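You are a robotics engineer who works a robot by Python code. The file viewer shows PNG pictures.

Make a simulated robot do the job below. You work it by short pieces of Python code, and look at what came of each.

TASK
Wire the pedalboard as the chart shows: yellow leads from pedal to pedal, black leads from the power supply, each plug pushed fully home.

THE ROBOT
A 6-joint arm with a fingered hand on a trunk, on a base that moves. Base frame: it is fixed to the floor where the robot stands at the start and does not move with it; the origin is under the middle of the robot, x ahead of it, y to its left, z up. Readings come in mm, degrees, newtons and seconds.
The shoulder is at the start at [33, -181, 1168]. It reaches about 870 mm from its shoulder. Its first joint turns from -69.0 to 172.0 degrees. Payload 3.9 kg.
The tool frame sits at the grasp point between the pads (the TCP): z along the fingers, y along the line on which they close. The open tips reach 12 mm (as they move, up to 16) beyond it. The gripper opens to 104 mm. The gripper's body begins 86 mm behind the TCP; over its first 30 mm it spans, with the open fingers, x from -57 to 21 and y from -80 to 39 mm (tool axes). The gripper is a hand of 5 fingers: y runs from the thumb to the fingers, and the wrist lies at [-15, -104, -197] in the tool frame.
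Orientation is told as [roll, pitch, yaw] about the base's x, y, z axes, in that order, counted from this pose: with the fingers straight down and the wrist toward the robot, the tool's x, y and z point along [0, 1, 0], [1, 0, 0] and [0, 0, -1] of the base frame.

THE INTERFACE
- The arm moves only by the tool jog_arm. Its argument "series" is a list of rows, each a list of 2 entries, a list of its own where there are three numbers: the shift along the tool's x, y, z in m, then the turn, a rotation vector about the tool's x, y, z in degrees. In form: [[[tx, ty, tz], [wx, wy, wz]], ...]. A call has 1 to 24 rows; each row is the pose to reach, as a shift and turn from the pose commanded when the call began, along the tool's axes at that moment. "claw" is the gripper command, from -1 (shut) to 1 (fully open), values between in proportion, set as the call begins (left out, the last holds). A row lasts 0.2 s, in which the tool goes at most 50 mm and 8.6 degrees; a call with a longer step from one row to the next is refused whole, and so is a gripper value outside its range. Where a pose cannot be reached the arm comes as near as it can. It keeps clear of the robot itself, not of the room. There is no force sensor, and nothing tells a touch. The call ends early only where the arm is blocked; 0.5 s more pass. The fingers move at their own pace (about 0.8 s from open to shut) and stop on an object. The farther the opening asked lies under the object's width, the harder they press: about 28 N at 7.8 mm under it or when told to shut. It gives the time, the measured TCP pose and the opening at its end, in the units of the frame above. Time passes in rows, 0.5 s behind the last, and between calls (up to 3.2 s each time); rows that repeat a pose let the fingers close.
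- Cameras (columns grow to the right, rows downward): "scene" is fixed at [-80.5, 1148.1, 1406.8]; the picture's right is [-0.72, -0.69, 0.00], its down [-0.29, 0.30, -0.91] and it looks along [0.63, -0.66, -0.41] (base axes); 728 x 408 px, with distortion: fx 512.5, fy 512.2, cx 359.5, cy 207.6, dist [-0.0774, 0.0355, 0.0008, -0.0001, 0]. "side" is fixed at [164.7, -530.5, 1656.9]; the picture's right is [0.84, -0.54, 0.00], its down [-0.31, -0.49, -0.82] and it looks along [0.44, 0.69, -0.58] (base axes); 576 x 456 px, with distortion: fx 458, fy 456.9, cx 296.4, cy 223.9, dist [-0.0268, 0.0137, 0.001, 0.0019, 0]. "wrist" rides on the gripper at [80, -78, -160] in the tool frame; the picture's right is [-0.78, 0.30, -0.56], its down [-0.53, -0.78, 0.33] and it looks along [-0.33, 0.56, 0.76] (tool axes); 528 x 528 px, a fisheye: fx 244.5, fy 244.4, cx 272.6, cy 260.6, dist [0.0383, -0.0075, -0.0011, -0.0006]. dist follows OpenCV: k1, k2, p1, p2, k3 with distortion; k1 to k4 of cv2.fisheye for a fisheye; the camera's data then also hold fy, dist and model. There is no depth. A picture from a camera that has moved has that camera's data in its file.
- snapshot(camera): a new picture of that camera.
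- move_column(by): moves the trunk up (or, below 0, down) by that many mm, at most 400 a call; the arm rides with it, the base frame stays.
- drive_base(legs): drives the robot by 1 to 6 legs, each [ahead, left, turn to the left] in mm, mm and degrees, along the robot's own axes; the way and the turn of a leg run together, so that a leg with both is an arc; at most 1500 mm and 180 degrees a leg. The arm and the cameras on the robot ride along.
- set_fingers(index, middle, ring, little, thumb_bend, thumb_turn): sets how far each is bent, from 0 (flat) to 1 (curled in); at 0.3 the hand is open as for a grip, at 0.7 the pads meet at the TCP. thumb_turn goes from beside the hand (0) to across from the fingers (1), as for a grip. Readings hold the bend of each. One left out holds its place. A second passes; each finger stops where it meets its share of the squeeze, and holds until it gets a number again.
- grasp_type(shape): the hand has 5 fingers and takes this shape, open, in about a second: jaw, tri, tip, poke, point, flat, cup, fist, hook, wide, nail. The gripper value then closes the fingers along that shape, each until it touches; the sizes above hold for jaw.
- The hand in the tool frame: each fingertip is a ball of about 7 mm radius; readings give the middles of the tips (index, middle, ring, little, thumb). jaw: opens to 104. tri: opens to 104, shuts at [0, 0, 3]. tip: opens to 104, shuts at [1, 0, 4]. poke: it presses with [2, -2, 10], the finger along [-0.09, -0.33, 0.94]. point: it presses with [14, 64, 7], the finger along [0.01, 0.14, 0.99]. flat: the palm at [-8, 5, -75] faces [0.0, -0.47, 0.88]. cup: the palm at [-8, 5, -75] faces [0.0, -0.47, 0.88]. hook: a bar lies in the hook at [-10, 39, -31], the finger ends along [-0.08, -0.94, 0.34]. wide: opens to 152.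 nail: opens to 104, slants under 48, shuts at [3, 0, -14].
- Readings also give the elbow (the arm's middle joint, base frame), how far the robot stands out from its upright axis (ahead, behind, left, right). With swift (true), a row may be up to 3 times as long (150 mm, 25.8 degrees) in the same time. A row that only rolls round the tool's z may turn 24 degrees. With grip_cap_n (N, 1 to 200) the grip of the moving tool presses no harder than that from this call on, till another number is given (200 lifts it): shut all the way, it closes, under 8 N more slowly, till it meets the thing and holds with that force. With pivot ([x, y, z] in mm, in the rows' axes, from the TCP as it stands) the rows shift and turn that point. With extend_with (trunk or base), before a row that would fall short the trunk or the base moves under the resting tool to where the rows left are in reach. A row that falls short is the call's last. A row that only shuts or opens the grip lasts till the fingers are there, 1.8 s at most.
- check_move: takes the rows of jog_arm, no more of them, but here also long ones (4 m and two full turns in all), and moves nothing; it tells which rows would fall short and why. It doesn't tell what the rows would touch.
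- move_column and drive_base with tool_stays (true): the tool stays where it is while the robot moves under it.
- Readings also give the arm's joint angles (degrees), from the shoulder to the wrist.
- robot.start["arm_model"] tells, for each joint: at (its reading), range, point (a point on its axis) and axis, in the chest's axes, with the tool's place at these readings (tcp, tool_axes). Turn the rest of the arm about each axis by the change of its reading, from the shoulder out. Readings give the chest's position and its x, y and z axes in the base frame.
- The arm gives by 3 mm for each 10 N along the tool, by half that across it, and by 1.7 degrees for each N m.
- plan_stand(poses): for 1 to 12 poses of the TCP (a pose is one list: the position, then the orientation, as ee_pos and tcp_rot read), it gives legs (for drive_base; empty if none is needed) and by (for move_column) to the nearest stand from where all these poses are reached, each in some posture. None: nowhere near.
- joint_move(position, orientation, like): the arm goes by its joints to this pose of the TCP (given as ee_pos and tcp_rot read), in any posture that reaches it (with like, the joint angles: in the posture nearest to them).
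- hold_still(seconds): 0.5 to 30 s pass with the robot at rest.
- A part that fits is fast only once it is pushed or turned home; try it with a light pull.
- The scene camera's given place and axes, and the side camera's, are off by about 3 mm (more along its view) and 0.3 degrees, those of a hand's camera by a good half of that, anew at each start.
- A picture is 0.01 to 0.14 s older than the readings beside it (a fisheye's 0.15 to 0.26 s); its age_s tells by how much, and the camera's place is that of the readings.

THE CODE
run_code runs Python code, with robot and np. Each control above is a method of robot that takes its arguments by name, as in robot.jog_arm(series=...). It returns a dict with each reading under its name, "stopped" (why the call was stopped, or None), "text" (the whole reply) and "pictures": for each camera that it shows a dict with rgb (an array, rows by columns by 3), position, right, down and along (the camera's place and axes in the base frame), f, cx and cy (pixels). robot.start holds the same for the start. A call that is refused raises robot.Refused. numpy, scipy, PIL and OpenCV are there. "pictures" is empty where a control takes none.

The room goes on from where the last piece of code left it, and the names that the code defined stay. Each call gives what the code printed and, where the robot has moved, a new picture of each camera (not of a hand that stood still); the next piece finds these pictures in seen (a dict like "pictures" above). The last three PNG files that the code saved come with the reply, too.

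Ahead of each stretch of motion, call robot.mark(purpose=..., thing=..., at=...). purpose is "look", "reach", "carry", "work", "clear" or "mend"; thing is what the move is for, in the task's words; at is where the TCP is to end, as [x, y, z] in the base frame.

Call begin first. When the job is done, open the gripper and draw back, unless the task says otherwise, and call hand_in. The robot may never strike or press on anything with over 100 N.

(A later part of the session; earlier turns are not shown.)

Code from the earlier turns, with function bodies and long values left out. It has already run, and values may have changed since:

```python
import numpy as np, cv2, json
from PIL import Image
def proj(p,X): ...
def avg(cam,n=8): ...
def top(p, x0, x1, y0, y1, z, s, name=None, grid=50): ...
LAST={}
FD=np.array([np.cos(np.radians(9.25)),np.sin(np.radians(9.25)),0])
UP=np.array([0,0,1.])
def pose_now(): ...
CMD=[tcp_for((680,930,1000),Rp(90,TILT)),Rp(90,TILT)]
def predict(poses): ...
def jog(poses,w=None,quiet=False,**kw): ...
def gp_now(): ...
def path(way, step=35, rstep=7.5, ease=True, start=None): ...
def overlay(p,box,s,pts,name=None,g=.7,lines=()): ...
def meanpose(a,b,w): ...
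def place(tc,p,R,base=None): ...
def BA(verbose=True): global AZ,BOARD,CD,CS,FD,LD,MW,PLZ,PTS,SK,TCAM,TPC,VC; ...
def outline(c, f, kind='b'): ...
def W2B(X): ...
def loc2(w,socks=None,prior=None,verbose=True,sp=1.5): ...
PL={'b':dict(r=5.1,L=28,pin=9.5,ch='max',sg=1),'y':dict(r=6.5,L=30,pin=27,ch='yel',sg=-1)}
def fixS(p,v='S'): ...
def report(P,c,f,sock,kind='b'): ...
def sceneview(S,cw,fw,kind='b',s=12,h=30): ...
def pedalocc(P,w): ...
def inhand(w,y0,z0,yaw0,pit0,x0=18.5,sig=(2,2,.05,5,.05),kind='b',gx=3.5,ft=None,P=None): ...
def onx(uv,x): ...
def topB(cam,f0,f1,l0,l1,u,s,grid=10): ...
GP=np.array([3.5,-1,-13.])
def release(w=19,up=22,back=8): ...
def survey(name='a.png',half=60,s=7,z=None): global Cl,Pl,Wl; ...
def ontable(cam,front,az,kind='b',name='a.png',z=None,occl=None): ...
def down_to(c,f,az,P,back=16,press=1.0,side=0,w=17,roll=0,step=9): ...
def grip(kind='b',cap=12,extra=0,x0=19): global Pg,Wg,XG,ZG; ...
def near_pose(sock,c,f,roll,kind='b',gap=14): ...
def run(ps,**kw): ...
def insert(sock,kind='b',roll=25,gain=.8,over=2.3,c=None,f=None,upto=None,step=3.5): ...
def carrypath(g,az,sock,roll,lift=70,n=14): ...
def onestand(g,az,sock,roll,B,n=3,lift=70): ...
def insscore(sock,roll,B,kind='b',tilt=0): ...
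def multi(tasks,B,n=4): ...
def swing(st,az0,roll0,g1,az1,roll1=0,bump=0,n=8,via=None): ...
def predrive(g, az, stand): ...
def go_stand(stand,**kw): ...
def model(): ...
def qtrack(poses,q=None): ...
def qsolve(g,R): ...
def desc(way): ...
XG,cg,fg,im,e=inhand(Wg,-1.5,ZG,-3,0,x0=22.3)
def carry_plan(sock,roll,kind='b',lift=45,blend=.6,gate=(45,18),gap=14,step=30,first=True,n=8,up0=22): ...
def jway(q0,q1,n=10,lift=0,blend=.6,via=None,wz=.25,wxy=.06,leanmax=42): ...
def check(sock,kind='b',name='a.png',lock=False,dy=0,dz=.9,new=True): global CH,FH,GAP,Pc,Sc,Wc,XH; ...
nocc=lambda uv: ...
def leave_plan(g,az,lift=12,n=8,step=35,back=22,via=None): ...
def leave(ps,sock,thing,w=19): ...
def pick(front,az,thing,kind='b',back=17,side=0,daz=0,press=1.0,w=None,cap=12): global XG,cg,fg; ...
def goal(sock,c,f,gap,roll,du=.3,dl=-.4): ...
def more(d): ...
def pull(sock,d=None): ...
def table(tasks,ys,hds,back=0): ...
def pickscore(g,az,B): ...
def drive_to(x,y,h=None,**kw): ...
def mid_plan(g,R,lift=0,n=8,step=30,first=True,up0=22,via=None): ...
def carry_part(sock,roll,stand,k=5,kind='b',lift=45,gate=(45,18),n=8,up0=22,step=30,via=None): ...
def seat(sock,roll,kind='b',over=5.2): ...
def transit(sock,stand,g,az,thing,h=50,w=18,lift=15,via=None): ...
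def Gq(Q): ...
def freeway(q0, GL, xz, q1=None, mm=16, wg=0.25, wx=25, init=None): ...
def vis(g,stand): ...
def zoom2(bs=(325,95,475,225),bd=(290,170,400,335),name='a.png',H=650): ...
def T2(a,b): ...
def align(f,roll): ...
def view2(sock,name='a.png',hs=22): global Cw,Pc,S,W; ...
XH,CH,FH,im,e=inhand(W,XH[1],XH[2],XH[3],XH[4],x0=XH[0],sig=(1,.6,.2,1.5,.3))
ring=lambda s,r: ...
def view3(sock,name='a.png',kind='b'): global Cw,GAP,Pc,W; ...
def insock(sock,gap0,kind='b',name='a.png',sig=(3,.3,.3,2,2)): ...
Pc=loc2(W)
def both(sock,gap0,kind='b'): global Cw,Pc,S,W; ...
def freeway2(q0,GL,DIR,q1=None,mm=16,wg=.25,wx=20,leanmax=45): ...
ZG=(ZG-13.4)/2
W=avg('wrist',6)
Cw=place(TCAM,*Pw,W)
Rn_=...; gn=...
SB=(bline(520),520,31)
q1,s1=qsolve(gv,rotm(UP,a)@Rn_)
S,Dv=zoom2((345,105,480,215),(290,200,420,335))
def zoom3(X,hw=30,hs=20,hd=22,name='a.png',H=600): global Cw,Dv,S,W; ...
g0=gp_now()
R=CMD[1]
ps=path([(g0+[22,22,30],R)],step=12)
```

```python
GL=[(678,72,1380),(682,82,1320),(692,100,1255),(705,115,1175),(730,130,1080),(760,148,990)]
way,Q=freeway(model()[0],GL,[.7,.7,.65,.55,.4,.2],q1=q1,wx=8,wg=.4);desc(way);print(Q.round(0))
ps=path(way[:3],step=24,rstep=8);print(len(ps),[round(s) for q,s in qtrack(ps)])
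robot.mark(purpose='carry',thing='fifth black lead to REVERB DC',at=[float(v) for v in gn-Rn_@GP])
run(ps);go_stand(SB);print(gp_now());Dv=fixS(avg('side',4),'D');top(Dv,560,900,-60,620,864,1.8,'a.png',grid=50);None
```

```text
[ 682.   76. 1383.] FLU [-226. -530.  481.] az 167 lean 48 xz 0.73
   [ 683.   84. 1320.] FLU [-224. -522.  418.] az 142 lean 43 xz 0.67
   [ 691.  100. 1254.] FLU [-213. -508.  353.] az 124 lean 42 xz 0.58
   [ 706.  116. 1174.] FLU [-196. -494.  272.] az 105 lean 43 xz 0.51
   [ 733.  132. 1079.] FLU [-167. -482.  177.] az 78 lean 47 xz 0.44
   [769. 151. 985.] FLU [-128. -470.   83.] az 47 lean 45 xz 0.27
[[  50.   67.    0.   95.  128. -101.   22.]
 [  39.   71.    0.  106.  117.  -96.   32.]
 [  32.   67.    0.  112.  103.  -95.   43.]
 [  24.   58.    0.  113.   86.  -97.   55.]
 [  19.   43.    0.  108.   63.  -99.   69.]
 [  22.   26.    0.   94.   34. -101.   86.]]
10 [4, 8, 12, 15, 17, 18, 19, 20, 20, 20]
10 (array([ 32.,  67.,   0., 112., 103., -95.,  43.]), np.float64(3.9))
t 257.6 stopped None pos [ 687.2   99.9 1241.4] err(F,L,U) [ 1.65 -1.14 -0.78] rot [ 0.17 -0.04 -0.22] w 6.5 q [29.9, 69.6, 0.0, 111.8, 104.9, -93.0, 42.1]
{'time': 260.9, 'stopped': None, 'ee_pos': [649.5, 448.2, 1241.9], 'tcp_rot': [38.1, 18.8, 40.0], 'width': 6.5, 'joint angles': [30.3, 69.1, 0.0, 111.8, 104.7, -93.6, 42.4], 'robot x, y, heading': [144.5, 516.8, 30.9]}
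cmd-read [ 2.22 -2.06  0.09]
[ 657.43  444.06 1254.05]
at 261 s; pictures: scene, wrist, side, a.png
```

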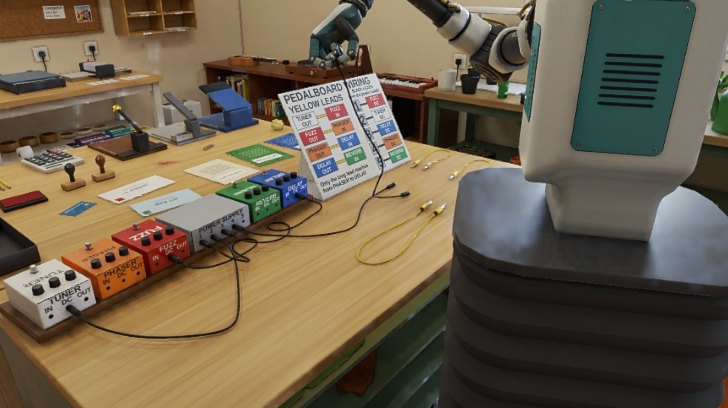

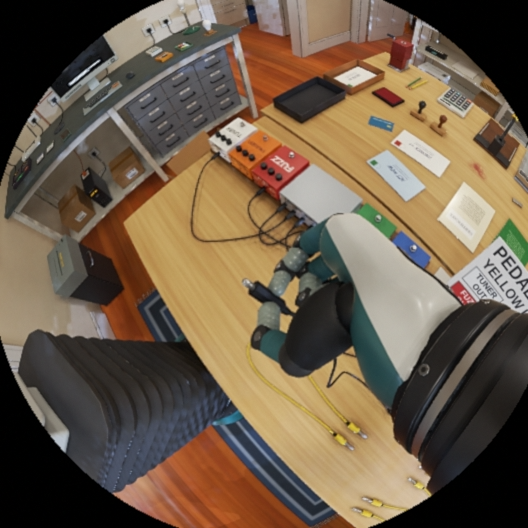

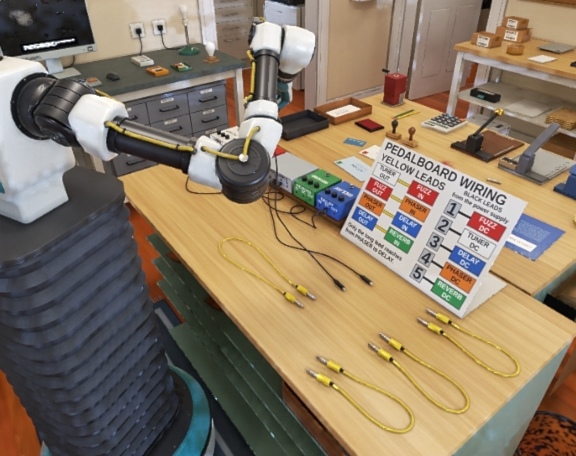

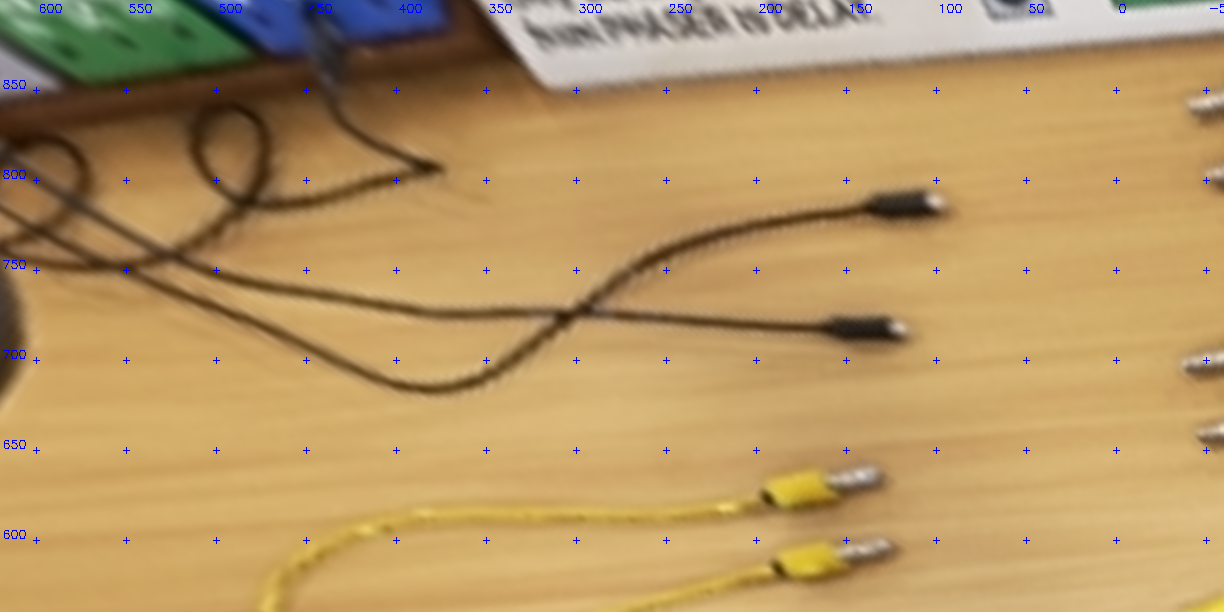

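```python
gg=gn-FD*35+UP*20;q1,s1=qsolve(gg,Rn_);q0=model()[0]
way=jway(q0,q1,8,lift=0);desc(way);way[-1]=(gg,Rn_);way.append((gn,Rn_));WAY=way
print(predict(path(way,step=30,rstep=8)))
```

```text
[ 677.  453. 1212.] FLU [-170. -156.  310.] az 106 lean 42 xz 0.54
   [ 697.  460. 1170.] FLU [-149. -153.  269.] az 94 lean 42 xz 0.5
   [ 718.  465. 1129.] FLU [-128. -152.  227.] az 81 lean 42 xz 0.45
   [ 740.  468. 1088.] FLU [-106. -152.  186.] az 66 lean 42 xz 0.4
   [ 760.  472. 1046.] FLU [ -86. -151.  144.] az 51 lean 42 xz 0.33
   [ 775.  478. 1003.] FLU [ -70. -148.  102.] az 35 lean 41 xz 0.23
   [779. 482. 961.] FLU [ -65. -144.   60.] az 22 lean 36 xz 0.11
   [769. 488. 921.] FLU [ -75. -137.   20.] az 10 lean 27 xz 0.01
(array([ 43.,  10.,   0.,  48.,  -2., -93., 104.]), np.float64(11.0))
at 261 s; pictures: none, as the robot has not moved
```

```python
run(path(WAY[:5],step=32,rstep=8))
def stereo(kind='b',name='a.png',sig=(2,.65,.7,6,1.5),hs=16,pit=0,dz=.9,new=True,x=None):
    global Wc,Pc,Sc,XH,CH,FH
    if new: Wc=avg('wrist',6);Sc=fixS(avg('scene',10));Pc=loc2(Wc)
    ft=np.array(LAST['fingertips']);ym=ft[[0,4],1].mean()
    XH,CH,FH,im,e=inhand(Wc,ym,ZG+dz,XG[3],pit,x0=XG[0],sig=sig,kind=kind,P=Pc) if x is None else inhand(Wc,x[1],x[2],x[3],x[4],x0=x[0],sig=sig,kind=kind,P=Pc)
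    print('in hand',XH,round(e,2),'fingers',ft[[0,4]].tolist());cw=Pc[0]+Pc[1]@CH;fw=Pc[1]@FH
    u=proj(Sc,cw-2*fw)[0].round().astype(int);box=(u[0]-hs,u[1]-hs,u[0]+hs,u[1]+hs);s=620/(2*hs)
    a=overlay(Sc,box,s,[],g=.65);b=overlay(Sc,box,s,[],g=.65,lines=[outline(cw,fw,kind)(Sc)])
    d=Pc[0]+Pc[1]@(CH+PL[kind]['pin']*FH);v=d-place(TCAM,*Pc,Wc)['position'];v/=np.linalg.norm(v);print('box',box,'1 mm deeper moves the tip by',(proj(Sc,d+v)-proj(Sc,d))[0]*s)
    Image.fromarray(np.hstack([np.array(Image.fromarray(im).resize((620,620))),a[:620],b[:620]])).save(name)
stereo()
```

```text
10 (array([  26.,   32.,    0.,   96.,   40., -104.,   76.]), np.float64(11.2))
t 264.3 stopped None pos [ 752.4  477.  1033.5] err(F,L,U) [-1.86  0.02 -0.83] rot [-0.   0.4 -0. ] w 6.6 q [25.3, 32.2, 0.0, 97.5, 41.0, -103.6, 77.2]
loc-read [-1.34 -0.2  -0.28 -0.02  0.01 -0.08] | loc-cmd FLU [-2.36  0.56 -0.66] [-0.01  0.4  -0.08] | socks 0  knobs 6 0.12
in hand [ 20.93  -1.64 -12.57   3.22  -3.08   5.67] 0.12 fingers [[4.5, 8.8, -14.0], [2.3, -12.3, -14.4]]
box (np.int64(273), np.int64(139), np.int64(305), np.int64(171)) 1 mm deeper moves the tip by [0.13 8.85]
at 264 s; pictures: scene, wrist, side, a.png
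```

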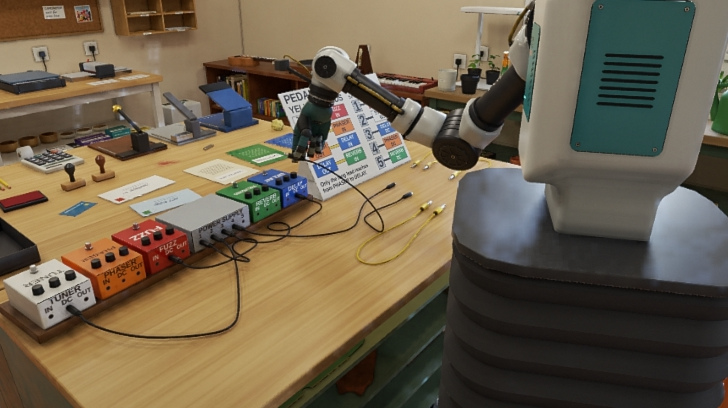

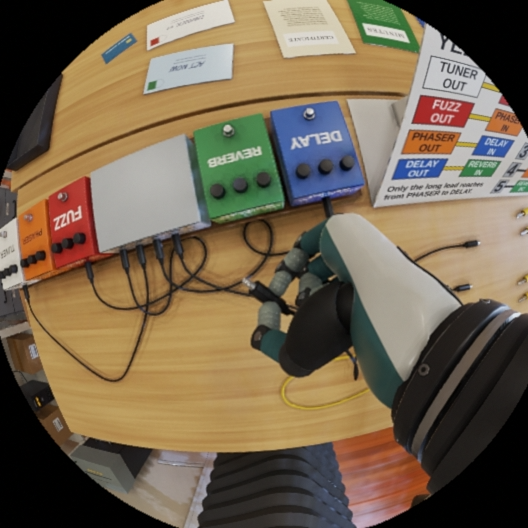

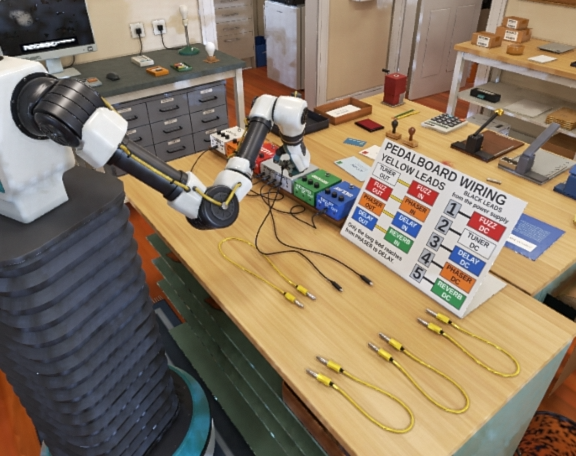

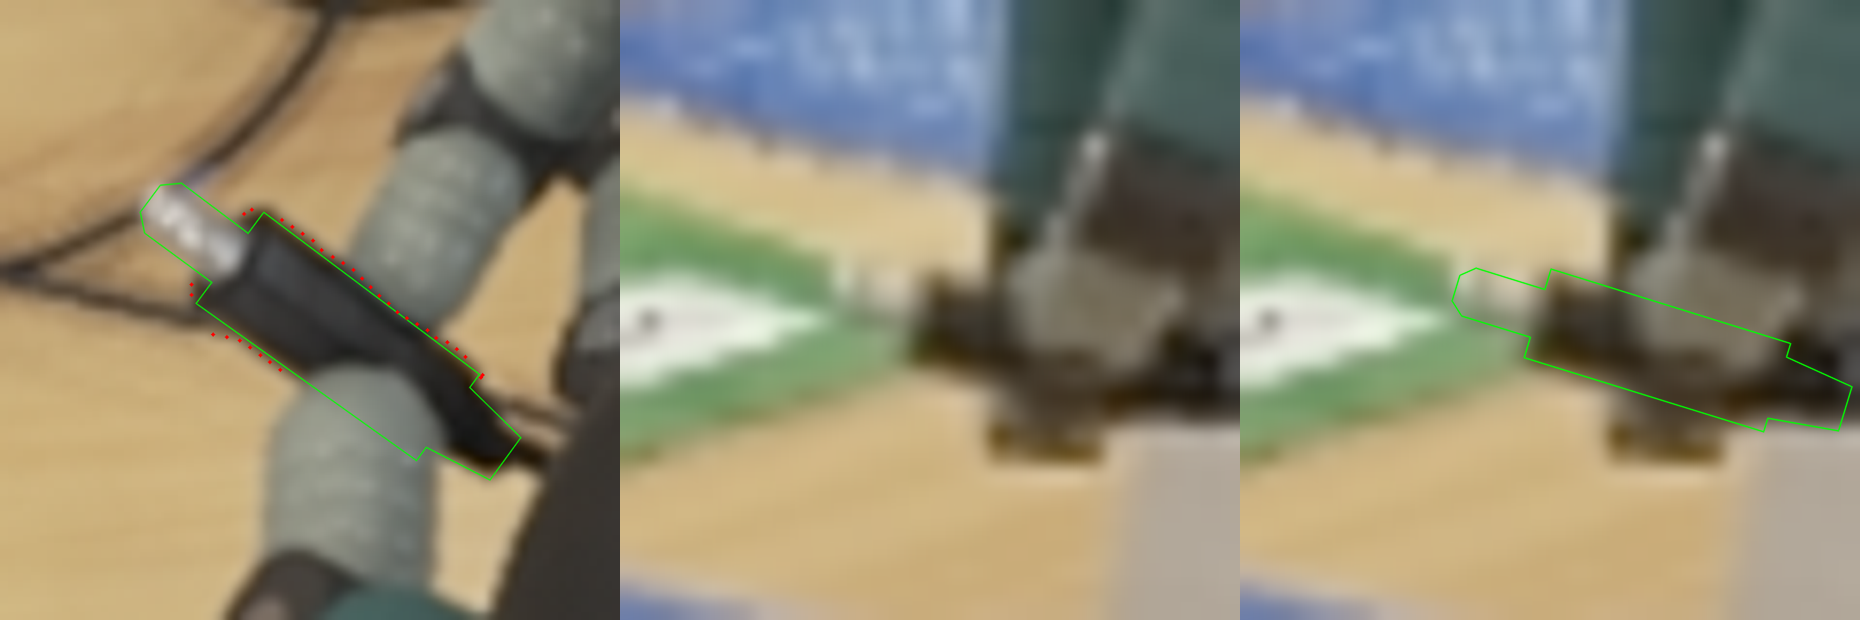

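```python
cg,fg=CH,FH;XS=XH.copy()
def approach(sock,roll,kind='b',gate=(30,18),n=3,gap=12):
    gn,Rn_=near_pose(sock,cg,fg,roll,kind,gap);gn=gn-(Pc[0]-CMD[0])*.7;gg=gn-FD*gate[0]+UP*gate[1];q1,s1=qsolve(gg,Rn_)
    way=jway(model()[0],q1,n,lift=0);way[-1]=(gg,Rn_);way.append((gn,Rn_));desc(way);ps=path(way,step=26,rstep=8);print(predict(ps),qtrack([(ps[-1][0]+FD*(PL[kind]['pin']+gap+5),Rn_)],qtrack(ps)[-1][0]));return ps
def check2(sock,kind='b',name='a.png',sig=(1,.6,.1,2,.15)):
    global Wc,Pc,Sc,XH,CH,FH,GAP
    Wc=avg('wrist',6);Sc=fixS(avg('scene',6));Pc=loc2(Wc);ft=np.array(LAST['fingertips'])
    XH,CH,FH,im,e=inhand(Wc,XH[1],XH[2],XH[3],XH[4],x0=XH[0],sig=sig,kind=kind,P=Pc)
    print('in hand',XH,round(e,2),'fingers',ft[[0,4]].tolist());cw,fw=report(Pc,CH,FH,sock,kind);GAP=-W2B(cw)[0]
    b=sceneview(Sc,cw,fw,kind);h=min(len(im),len(b));Image.fromarray(np.hstack([im[:h],b[:h]])).save(name)
ps=approach('R_dc',26);assert predict(ps)[1]>5
robot.mark(purpose='carry',thing='fifth black lead to REVERB DC',at=[float(v) for v in ps[-1][0]]);run(ps);check2('R_dc')
```

```text
[ 782.  473. 1003.] FLU [ -64. -154.  101.] az 35 lean 40 xz 0.22
   [788. 478. 960.] FLU [ -57. -150.   59.] az 23 lean 35 xz 0.09
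   [776. 487. 921.] FLU [ -67. -140.   19.] az 14 lean 26 xz -0.02
   [806. 491. 903.] FLU [ -37. -140.    1.] az 14 lean 26 xz -0.02
(array([ 44.,  10.,   0.,  46.,  -3., -93., 100.]), np.float64(11.1)) [(array([ 54.29,  10.49,   0.  ,  26.45,  -4.85, -83.99,  99.18]), np.float64(13.094928998951097))]
9 (array([ 44.,  10.,   0.,  46.,  -3., -93., 100.]), np.float64(11.1))
t 266.6 stopped None pos [799.8 495.1 891.6] err(F,L,U) [-1.33  0.12  1.13] rot [-0.09  0.15  0.14] w 6.6 q [42.9, 10.7, 0.0, 47.7, -3.0, -94.3, 99.4]
loc-read [ 0.22  0.41 -0.57  0.02  0.11  0.07] | loc-cmd FLU [-0.68 -0.58  0.77] [-0.07  0.27  0.18] | socks 0  knobs 5 0.28
in hand [ 20.9   -1.21 -12.56   2.04  -3.1    5.59] 0.16 fingers [[4.5, 8.8, -14.0], [2.8, -11.0, -15.5]]
tip-socket FLU [-10.96  -1.16   1.44] front [-20.46  -1.36   1.4 ] dir L,U deg [1.24 0.25]
at 267 s; pictures: scene, wrist, side, a.png
```

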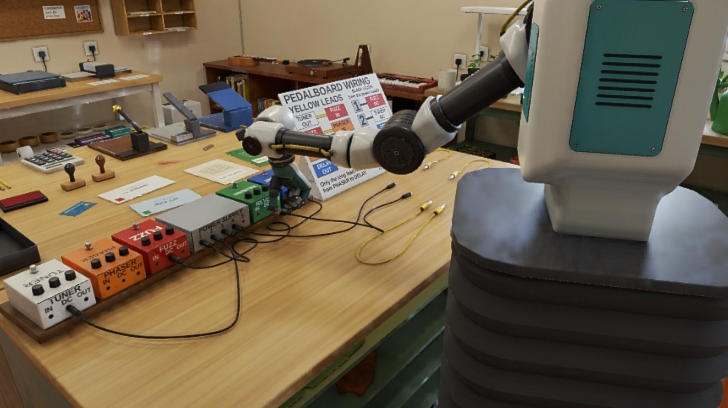

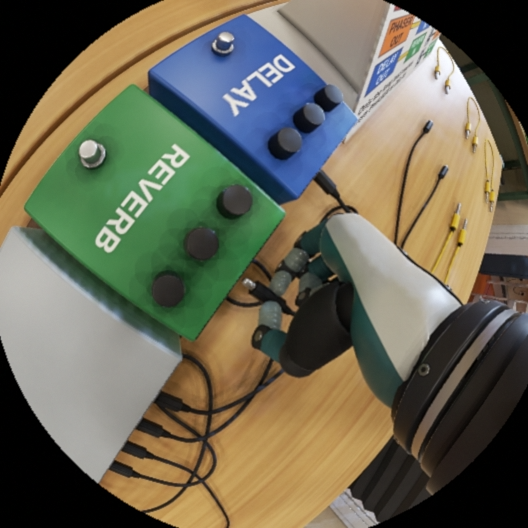

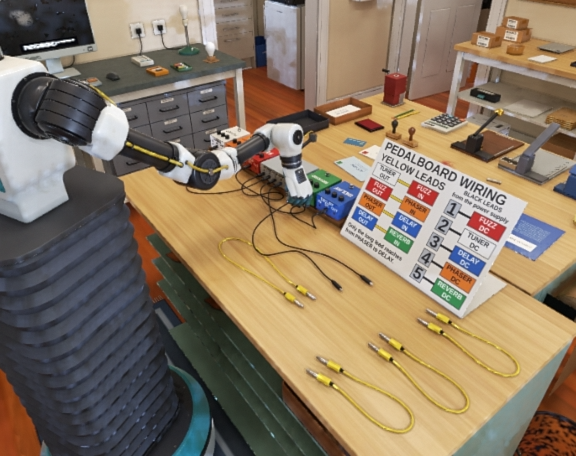

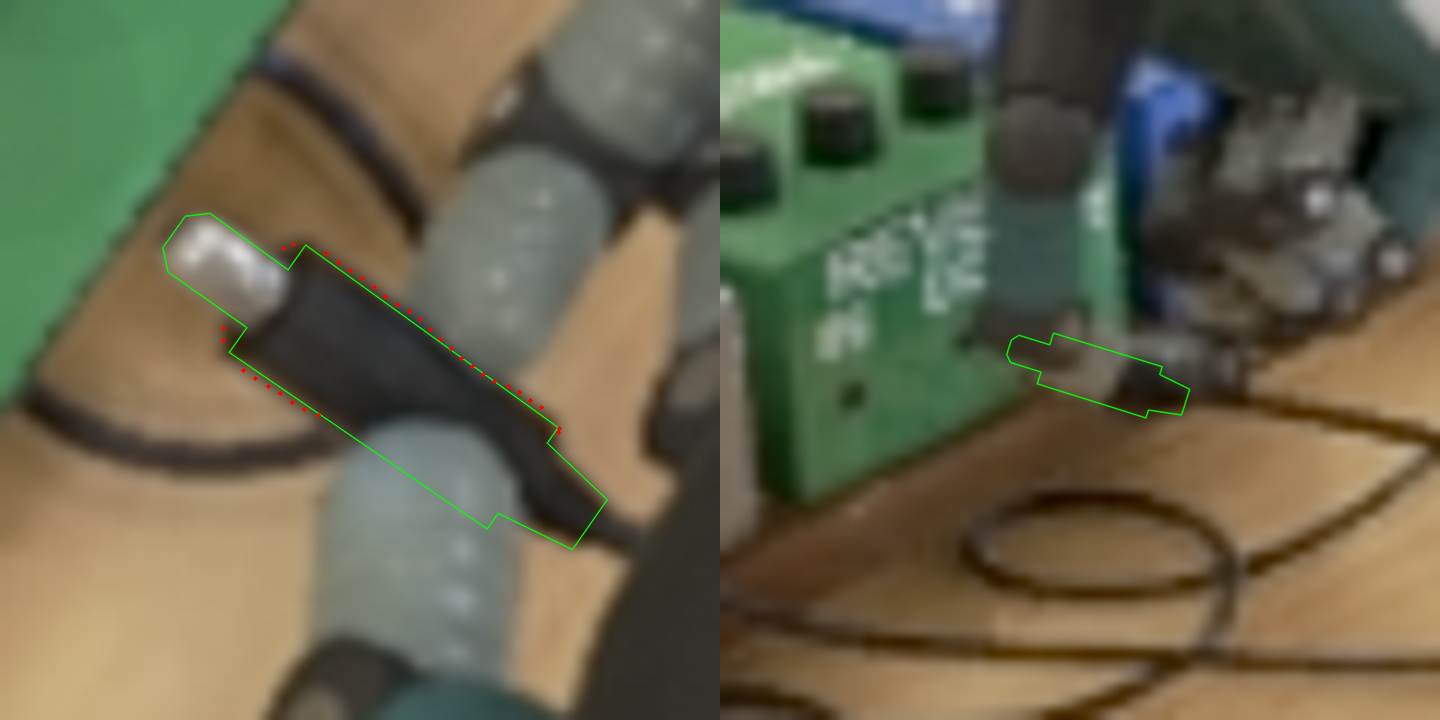

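```python
goal.__defaults__=(.55,-.3)
insert('R_dc',roll=26,gain=.9,over=5.2);check('R_dc',lock=True)
```

```text
7 (array([ 54.,  11.,   0.,  28.,  -4., -85., 100.]), np.float64(13.9))
t 268.5 stopped None pos [823.2 500.2 889.2] err(F,L,U) [-3.11  0.01 -0.59] rot [-0.02  0.11 -0.36] w 6.1 q [52.6, 10.5, 0.0, 28.8, -4.4, -85.6, 100.4]
loc-read [-1.87 -0.01  0.01  0.11  0.05  0.19] | loc-cmd FLU [-4.82  0.17 -0.35] [ 0.07  0.23 -0.15] | socks 0  knobs 6 0.14
in hand [ 18.35  -0.68 -12.57   1.87  -3.1    5.24] 0.09 fingers [[4.5, 8.8, -14.0], [0.2, -12.0, -15.6]]
tip-socket FLU [ 7.99 -0.25 -0.66] front [-1.51 -0.24 -0.69] dir L,U deg [-0.06  0.16]
at 268 s; pictures: scene, wrist, side, a.png
```

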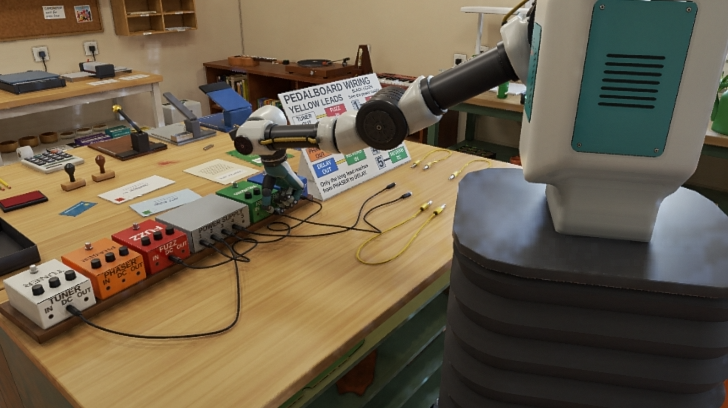

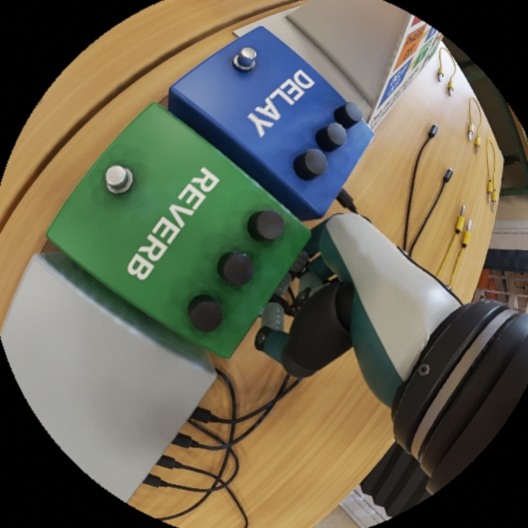

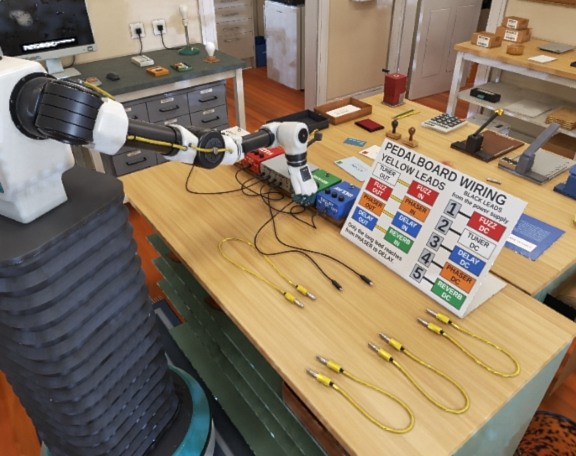

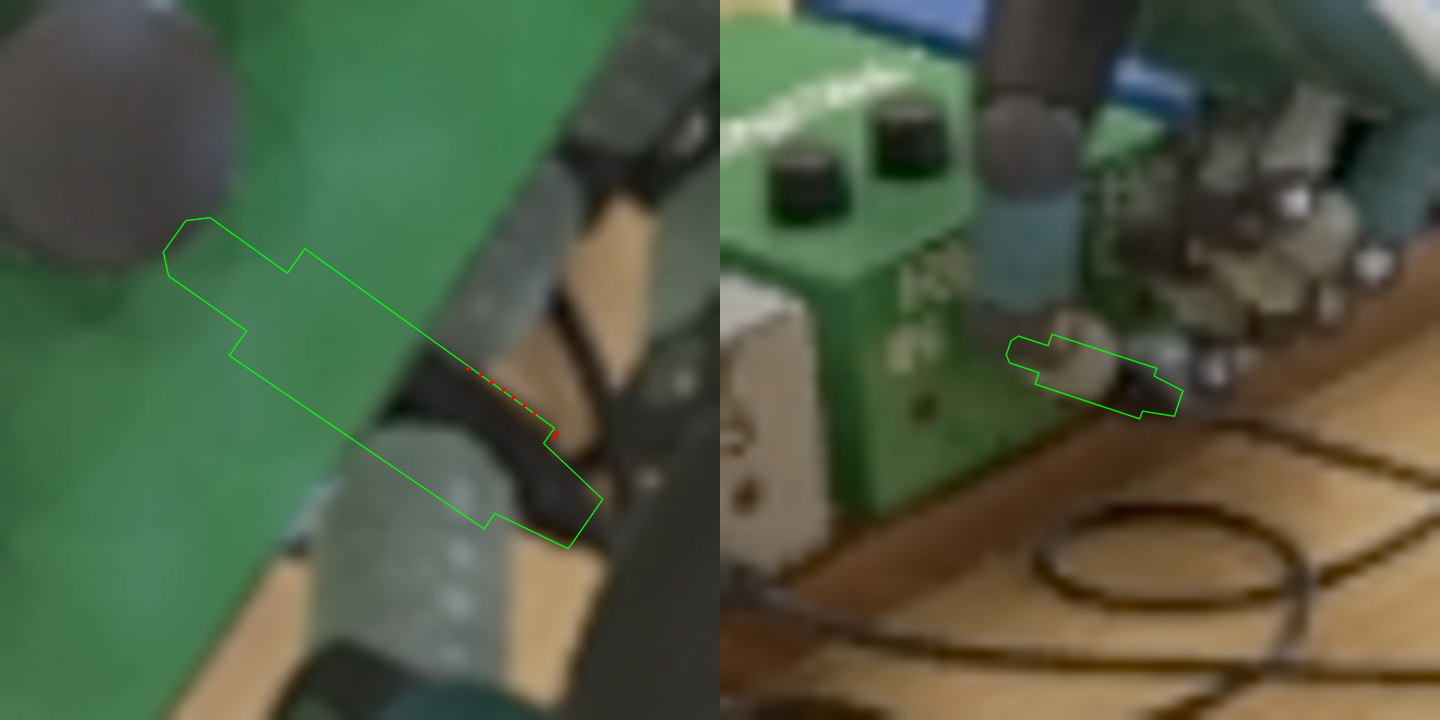

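```python
p0=CMD[0].copy();jog([(p0+FD*3*s+UP*.5*s,CMD[1]) for s in (.55,1,1)]);check('R_dc',lock=True,name='b.png')
if GAP<.6: pull('R_dc');check('R_dc',lock=True)
```

```text
t 269.2 stopped None pos [822.5 499.8 888.3] err(F,L,U) [-6.86 -0.27 -1.99] rot [-0.13  0.18 -0.62] w 6.0 q [53.6, 10.4, 0.0, 26.8, -4.7, -84.6, 100.9]
loc-read [-0.46  0.41  0.31  0.09  0.06  0.15] | loc-cmd FLU [-6.51  0.26 -0.92] [-0.06  0.19 -0.52] | socks 0  knobs 6 0.17
in hand [ 17.72  -1.25 -12.56   2.82  -3.1    5.1 ] 0.17 fingers [[4.5, 8.8, -14.0], [0.2, -12.0, -15.6]]
tip-socket FLU [ 8.6  -0.15 -0.64] front [-0.89  0.06 -0.6 ] dir L,U deg [-1.28 -0.24]
at 269 s; pictures: scene, wrist, side, b.png
```

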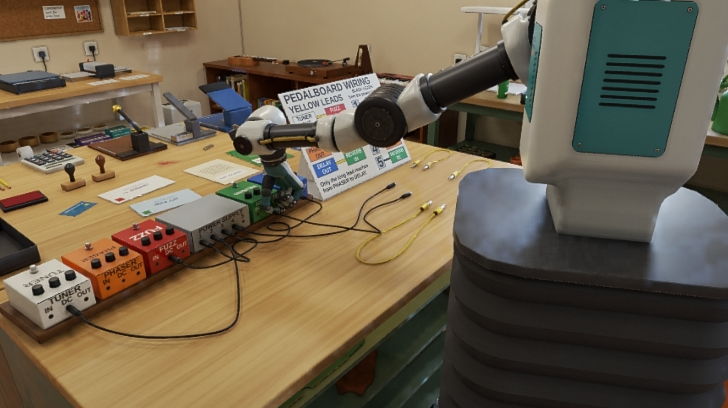

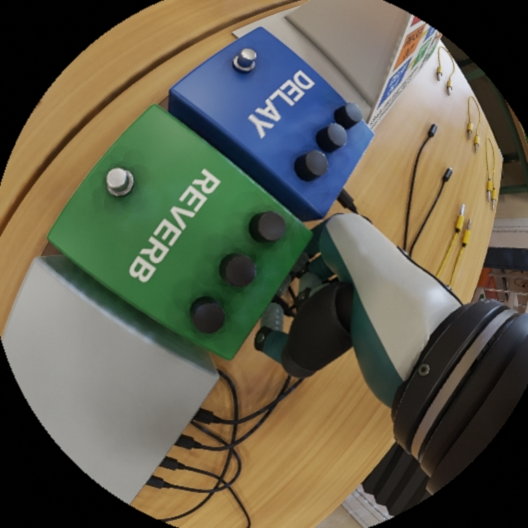

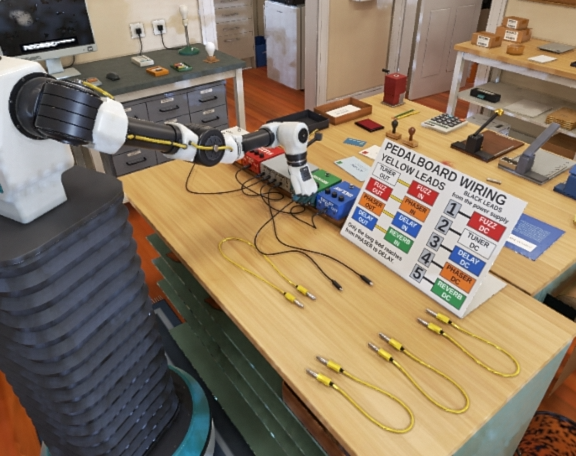

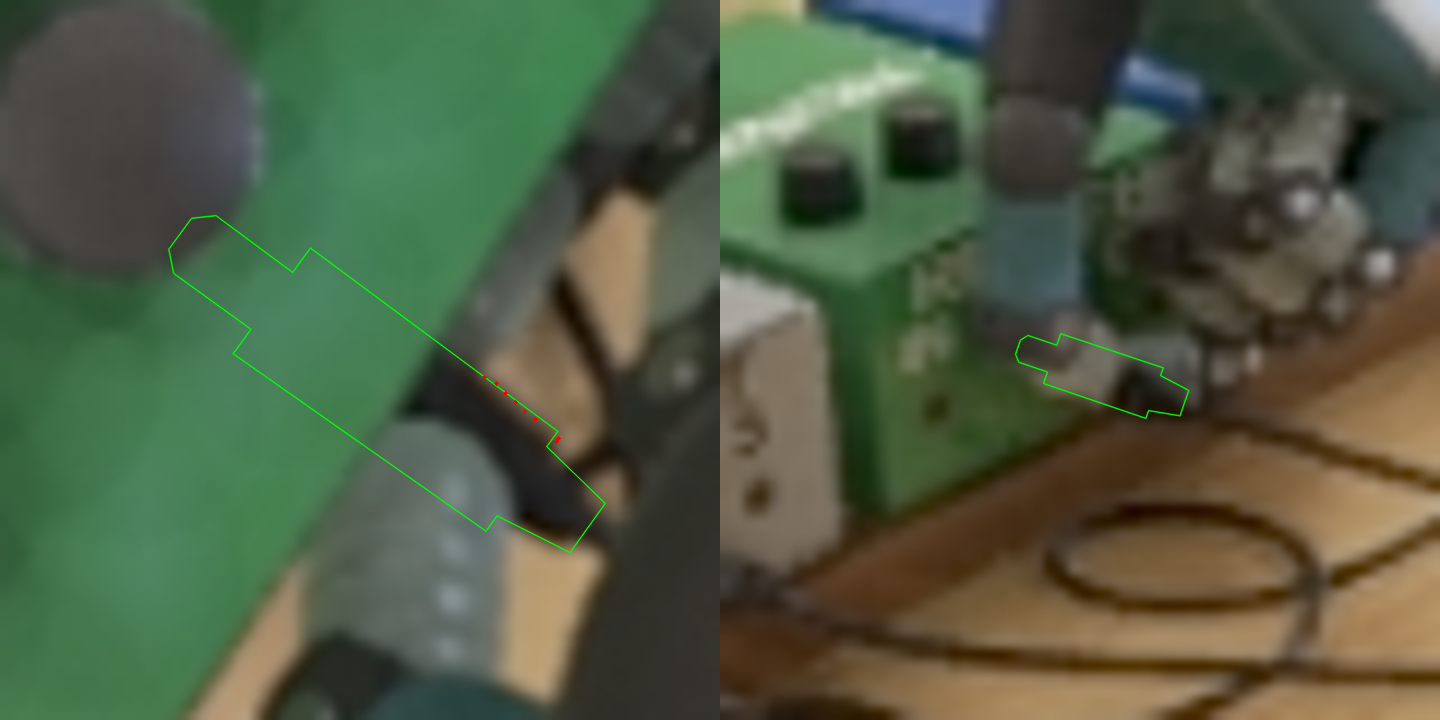

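```python
pull('R_dc',8.6);check('R_dc',lock=True)
Cw=place(TCAM,*Pc,Wc);u=proj(Cw,SK['R_dc']-27*FD)[0].round().astype(int)
a=overlay(Cw,(u[0]-20,u[1]-20,u[0]+20,u[1]+20),18,[],g=.45);b=overlay(Cw,(u[0]-20,u[1]-20,u[0]+20,u[1]+20),18,[],g=.45,lines=[outline(SK['R_dc'],FD)(Cw)]);Image.fromarray(np.hstack([a,b])).save('b.png')
```

```text
t 270.0 stopped None pos [820.3 500.  890.8] err(F,L,U) [-0.4   0.28  0.51] rot [-0.08 -0.08 -0.15] w 6.1 q [49.8, 10.5, 0.0, 34.8, -4.0, -88.4, 100.4]
loc-read [-0.46 -0.25 -0.32  0.09  0.09  0.09] | loc-cmd FLU [-0.16  0.45  0.44] [ 0.04  0.01 -0.02] | socks 0  knobs 6 0.16
in hand [ 20.41  -1.62 -12.55   2.27  -3.1    4.98] 0.15 fingers [[4.5, 8.8, -14.0], [3.8, -11.7, -15.1]]
tip-socket FLU [9.03 0.8  1.08] front [-0.47  0.85  1.05] dir L,U deg [-0.29  0.19]
at 270 s; pictures: scene, wrist, side, a.png, b.png
```

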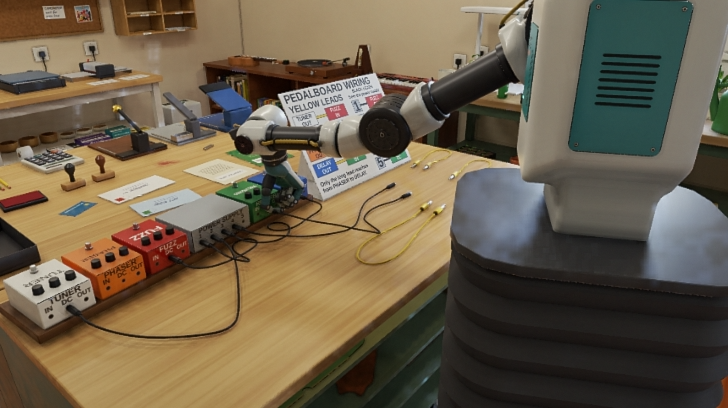

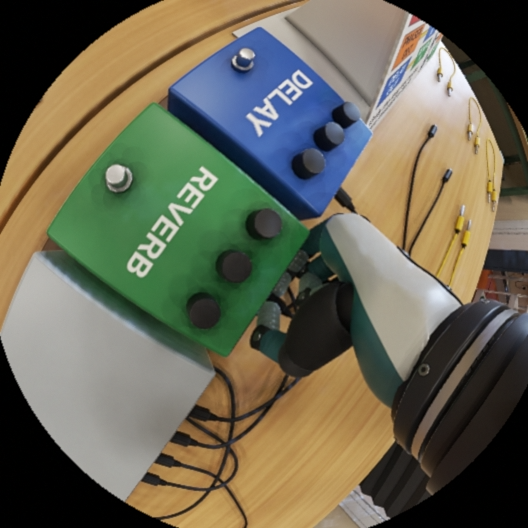

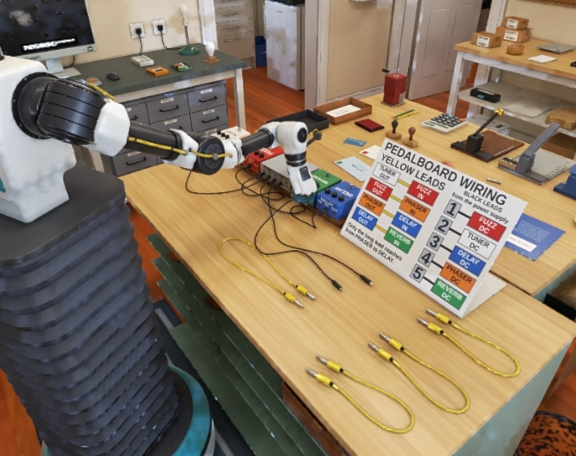

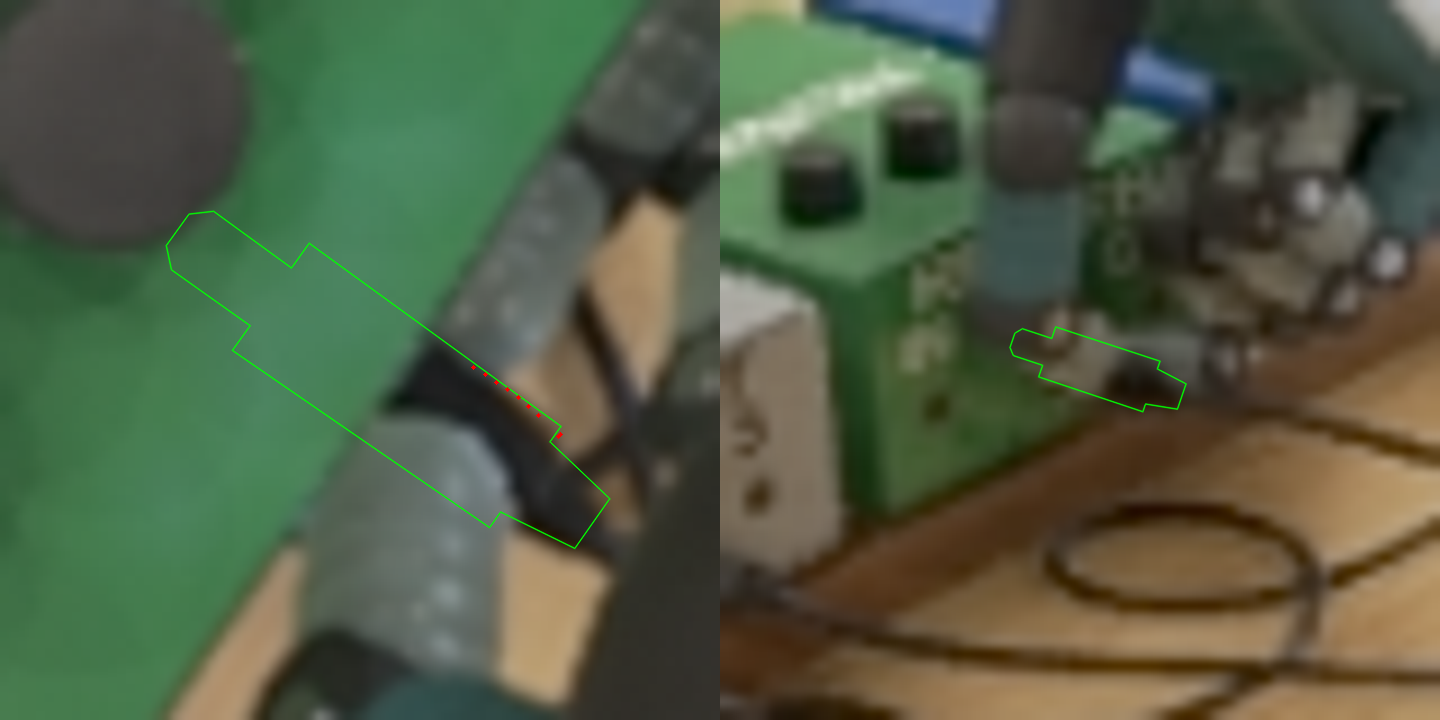

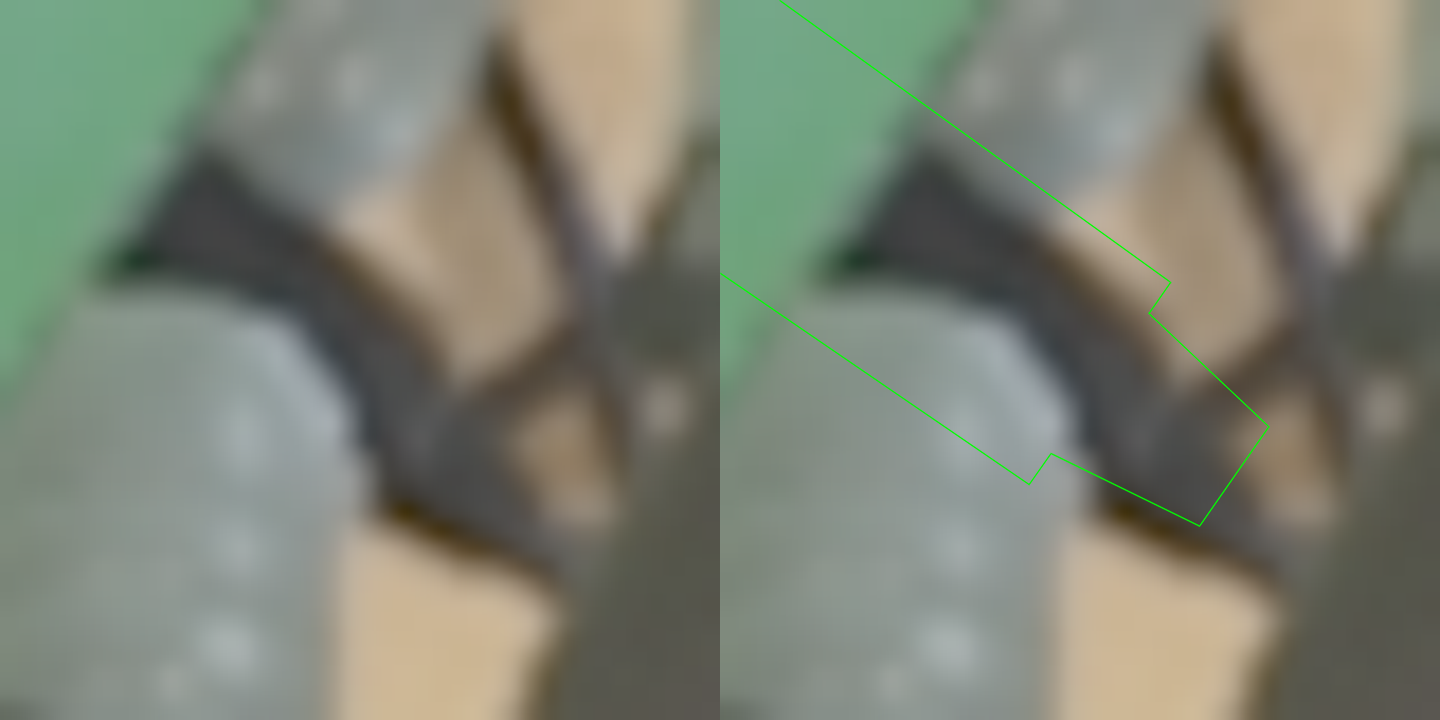

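```python
jog([(CMD[0]-FD*1.6,CMD[1])]);check('R_dc',lock=True)
Dv=fixS(avg('side',6),'D');ontable(Dv,(717,126),270,occl=nocc,name='b.png');ontable(Dv,(786,106),272,occl=nocc,name='c.png')
table([((716,143,PLZ),270),((785,122,PLZ),273)],[100,150,200,250,300,350,400],[35,40,45,50,55,60,65])
```

```text
t 270.9 stopped None pos [818.2 499.8 890.6] err(F,L,U) [-0.91  0.42  0.31] rot [-0.08 -0.08 -0.15] w 6.4 q [49.4, 10.5, 0.0, 35.7, -3.9, -88.9, 100.3]
loc-read [-0.06  0.15  0.16  0.04  0.09  0.14] | loc-cmd FLU [-0.    0.74  0.95] [0.04 0.07 0.06] | socks 0  knobs 6 0.17
in hand [ 21.54  -1.86 -12.55   2.22  -3.1    4.93] 0.13 fingers [[4.5, 8.8, -14.0], [4.5, -12.1, -14.9]]
tip-socket FLU [8.74 1.36 1.67] front [-0.76  1.39  1.64] dir L,U deg [-0.16  0.16]
on table [708.27 126.15 269.05   5.49] 0.03
on table [784.49 101.65 275.2    5.59] 0.06
      35 40 45 50 55 60 65 |  35 40 45 50 55 60 65
 100   .  .  .  .  .  2 12 |   .  .  .  .  .  .  2
 150   .  .  .  .  .  8 18 |   .  .  .  .  .  .  6
 200   .  .  .  .  4 14 11 |   .  .  .  .  .  2  9
 250   .  .  .  0  9 14  . |   .  .  .  .  .  5 12
 300   .  .  .  4 13  7  . |   .  .  .  .  .  4  7
 350   .  .  .  7 13  .  . |   .  .  .  .  .  .  .
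 400   .  .  1  9 11  .  . |   .  .  .  .  .  .  .
at 271 s; pictures: scene, wrist, side, a.png, b.png, c.png
```

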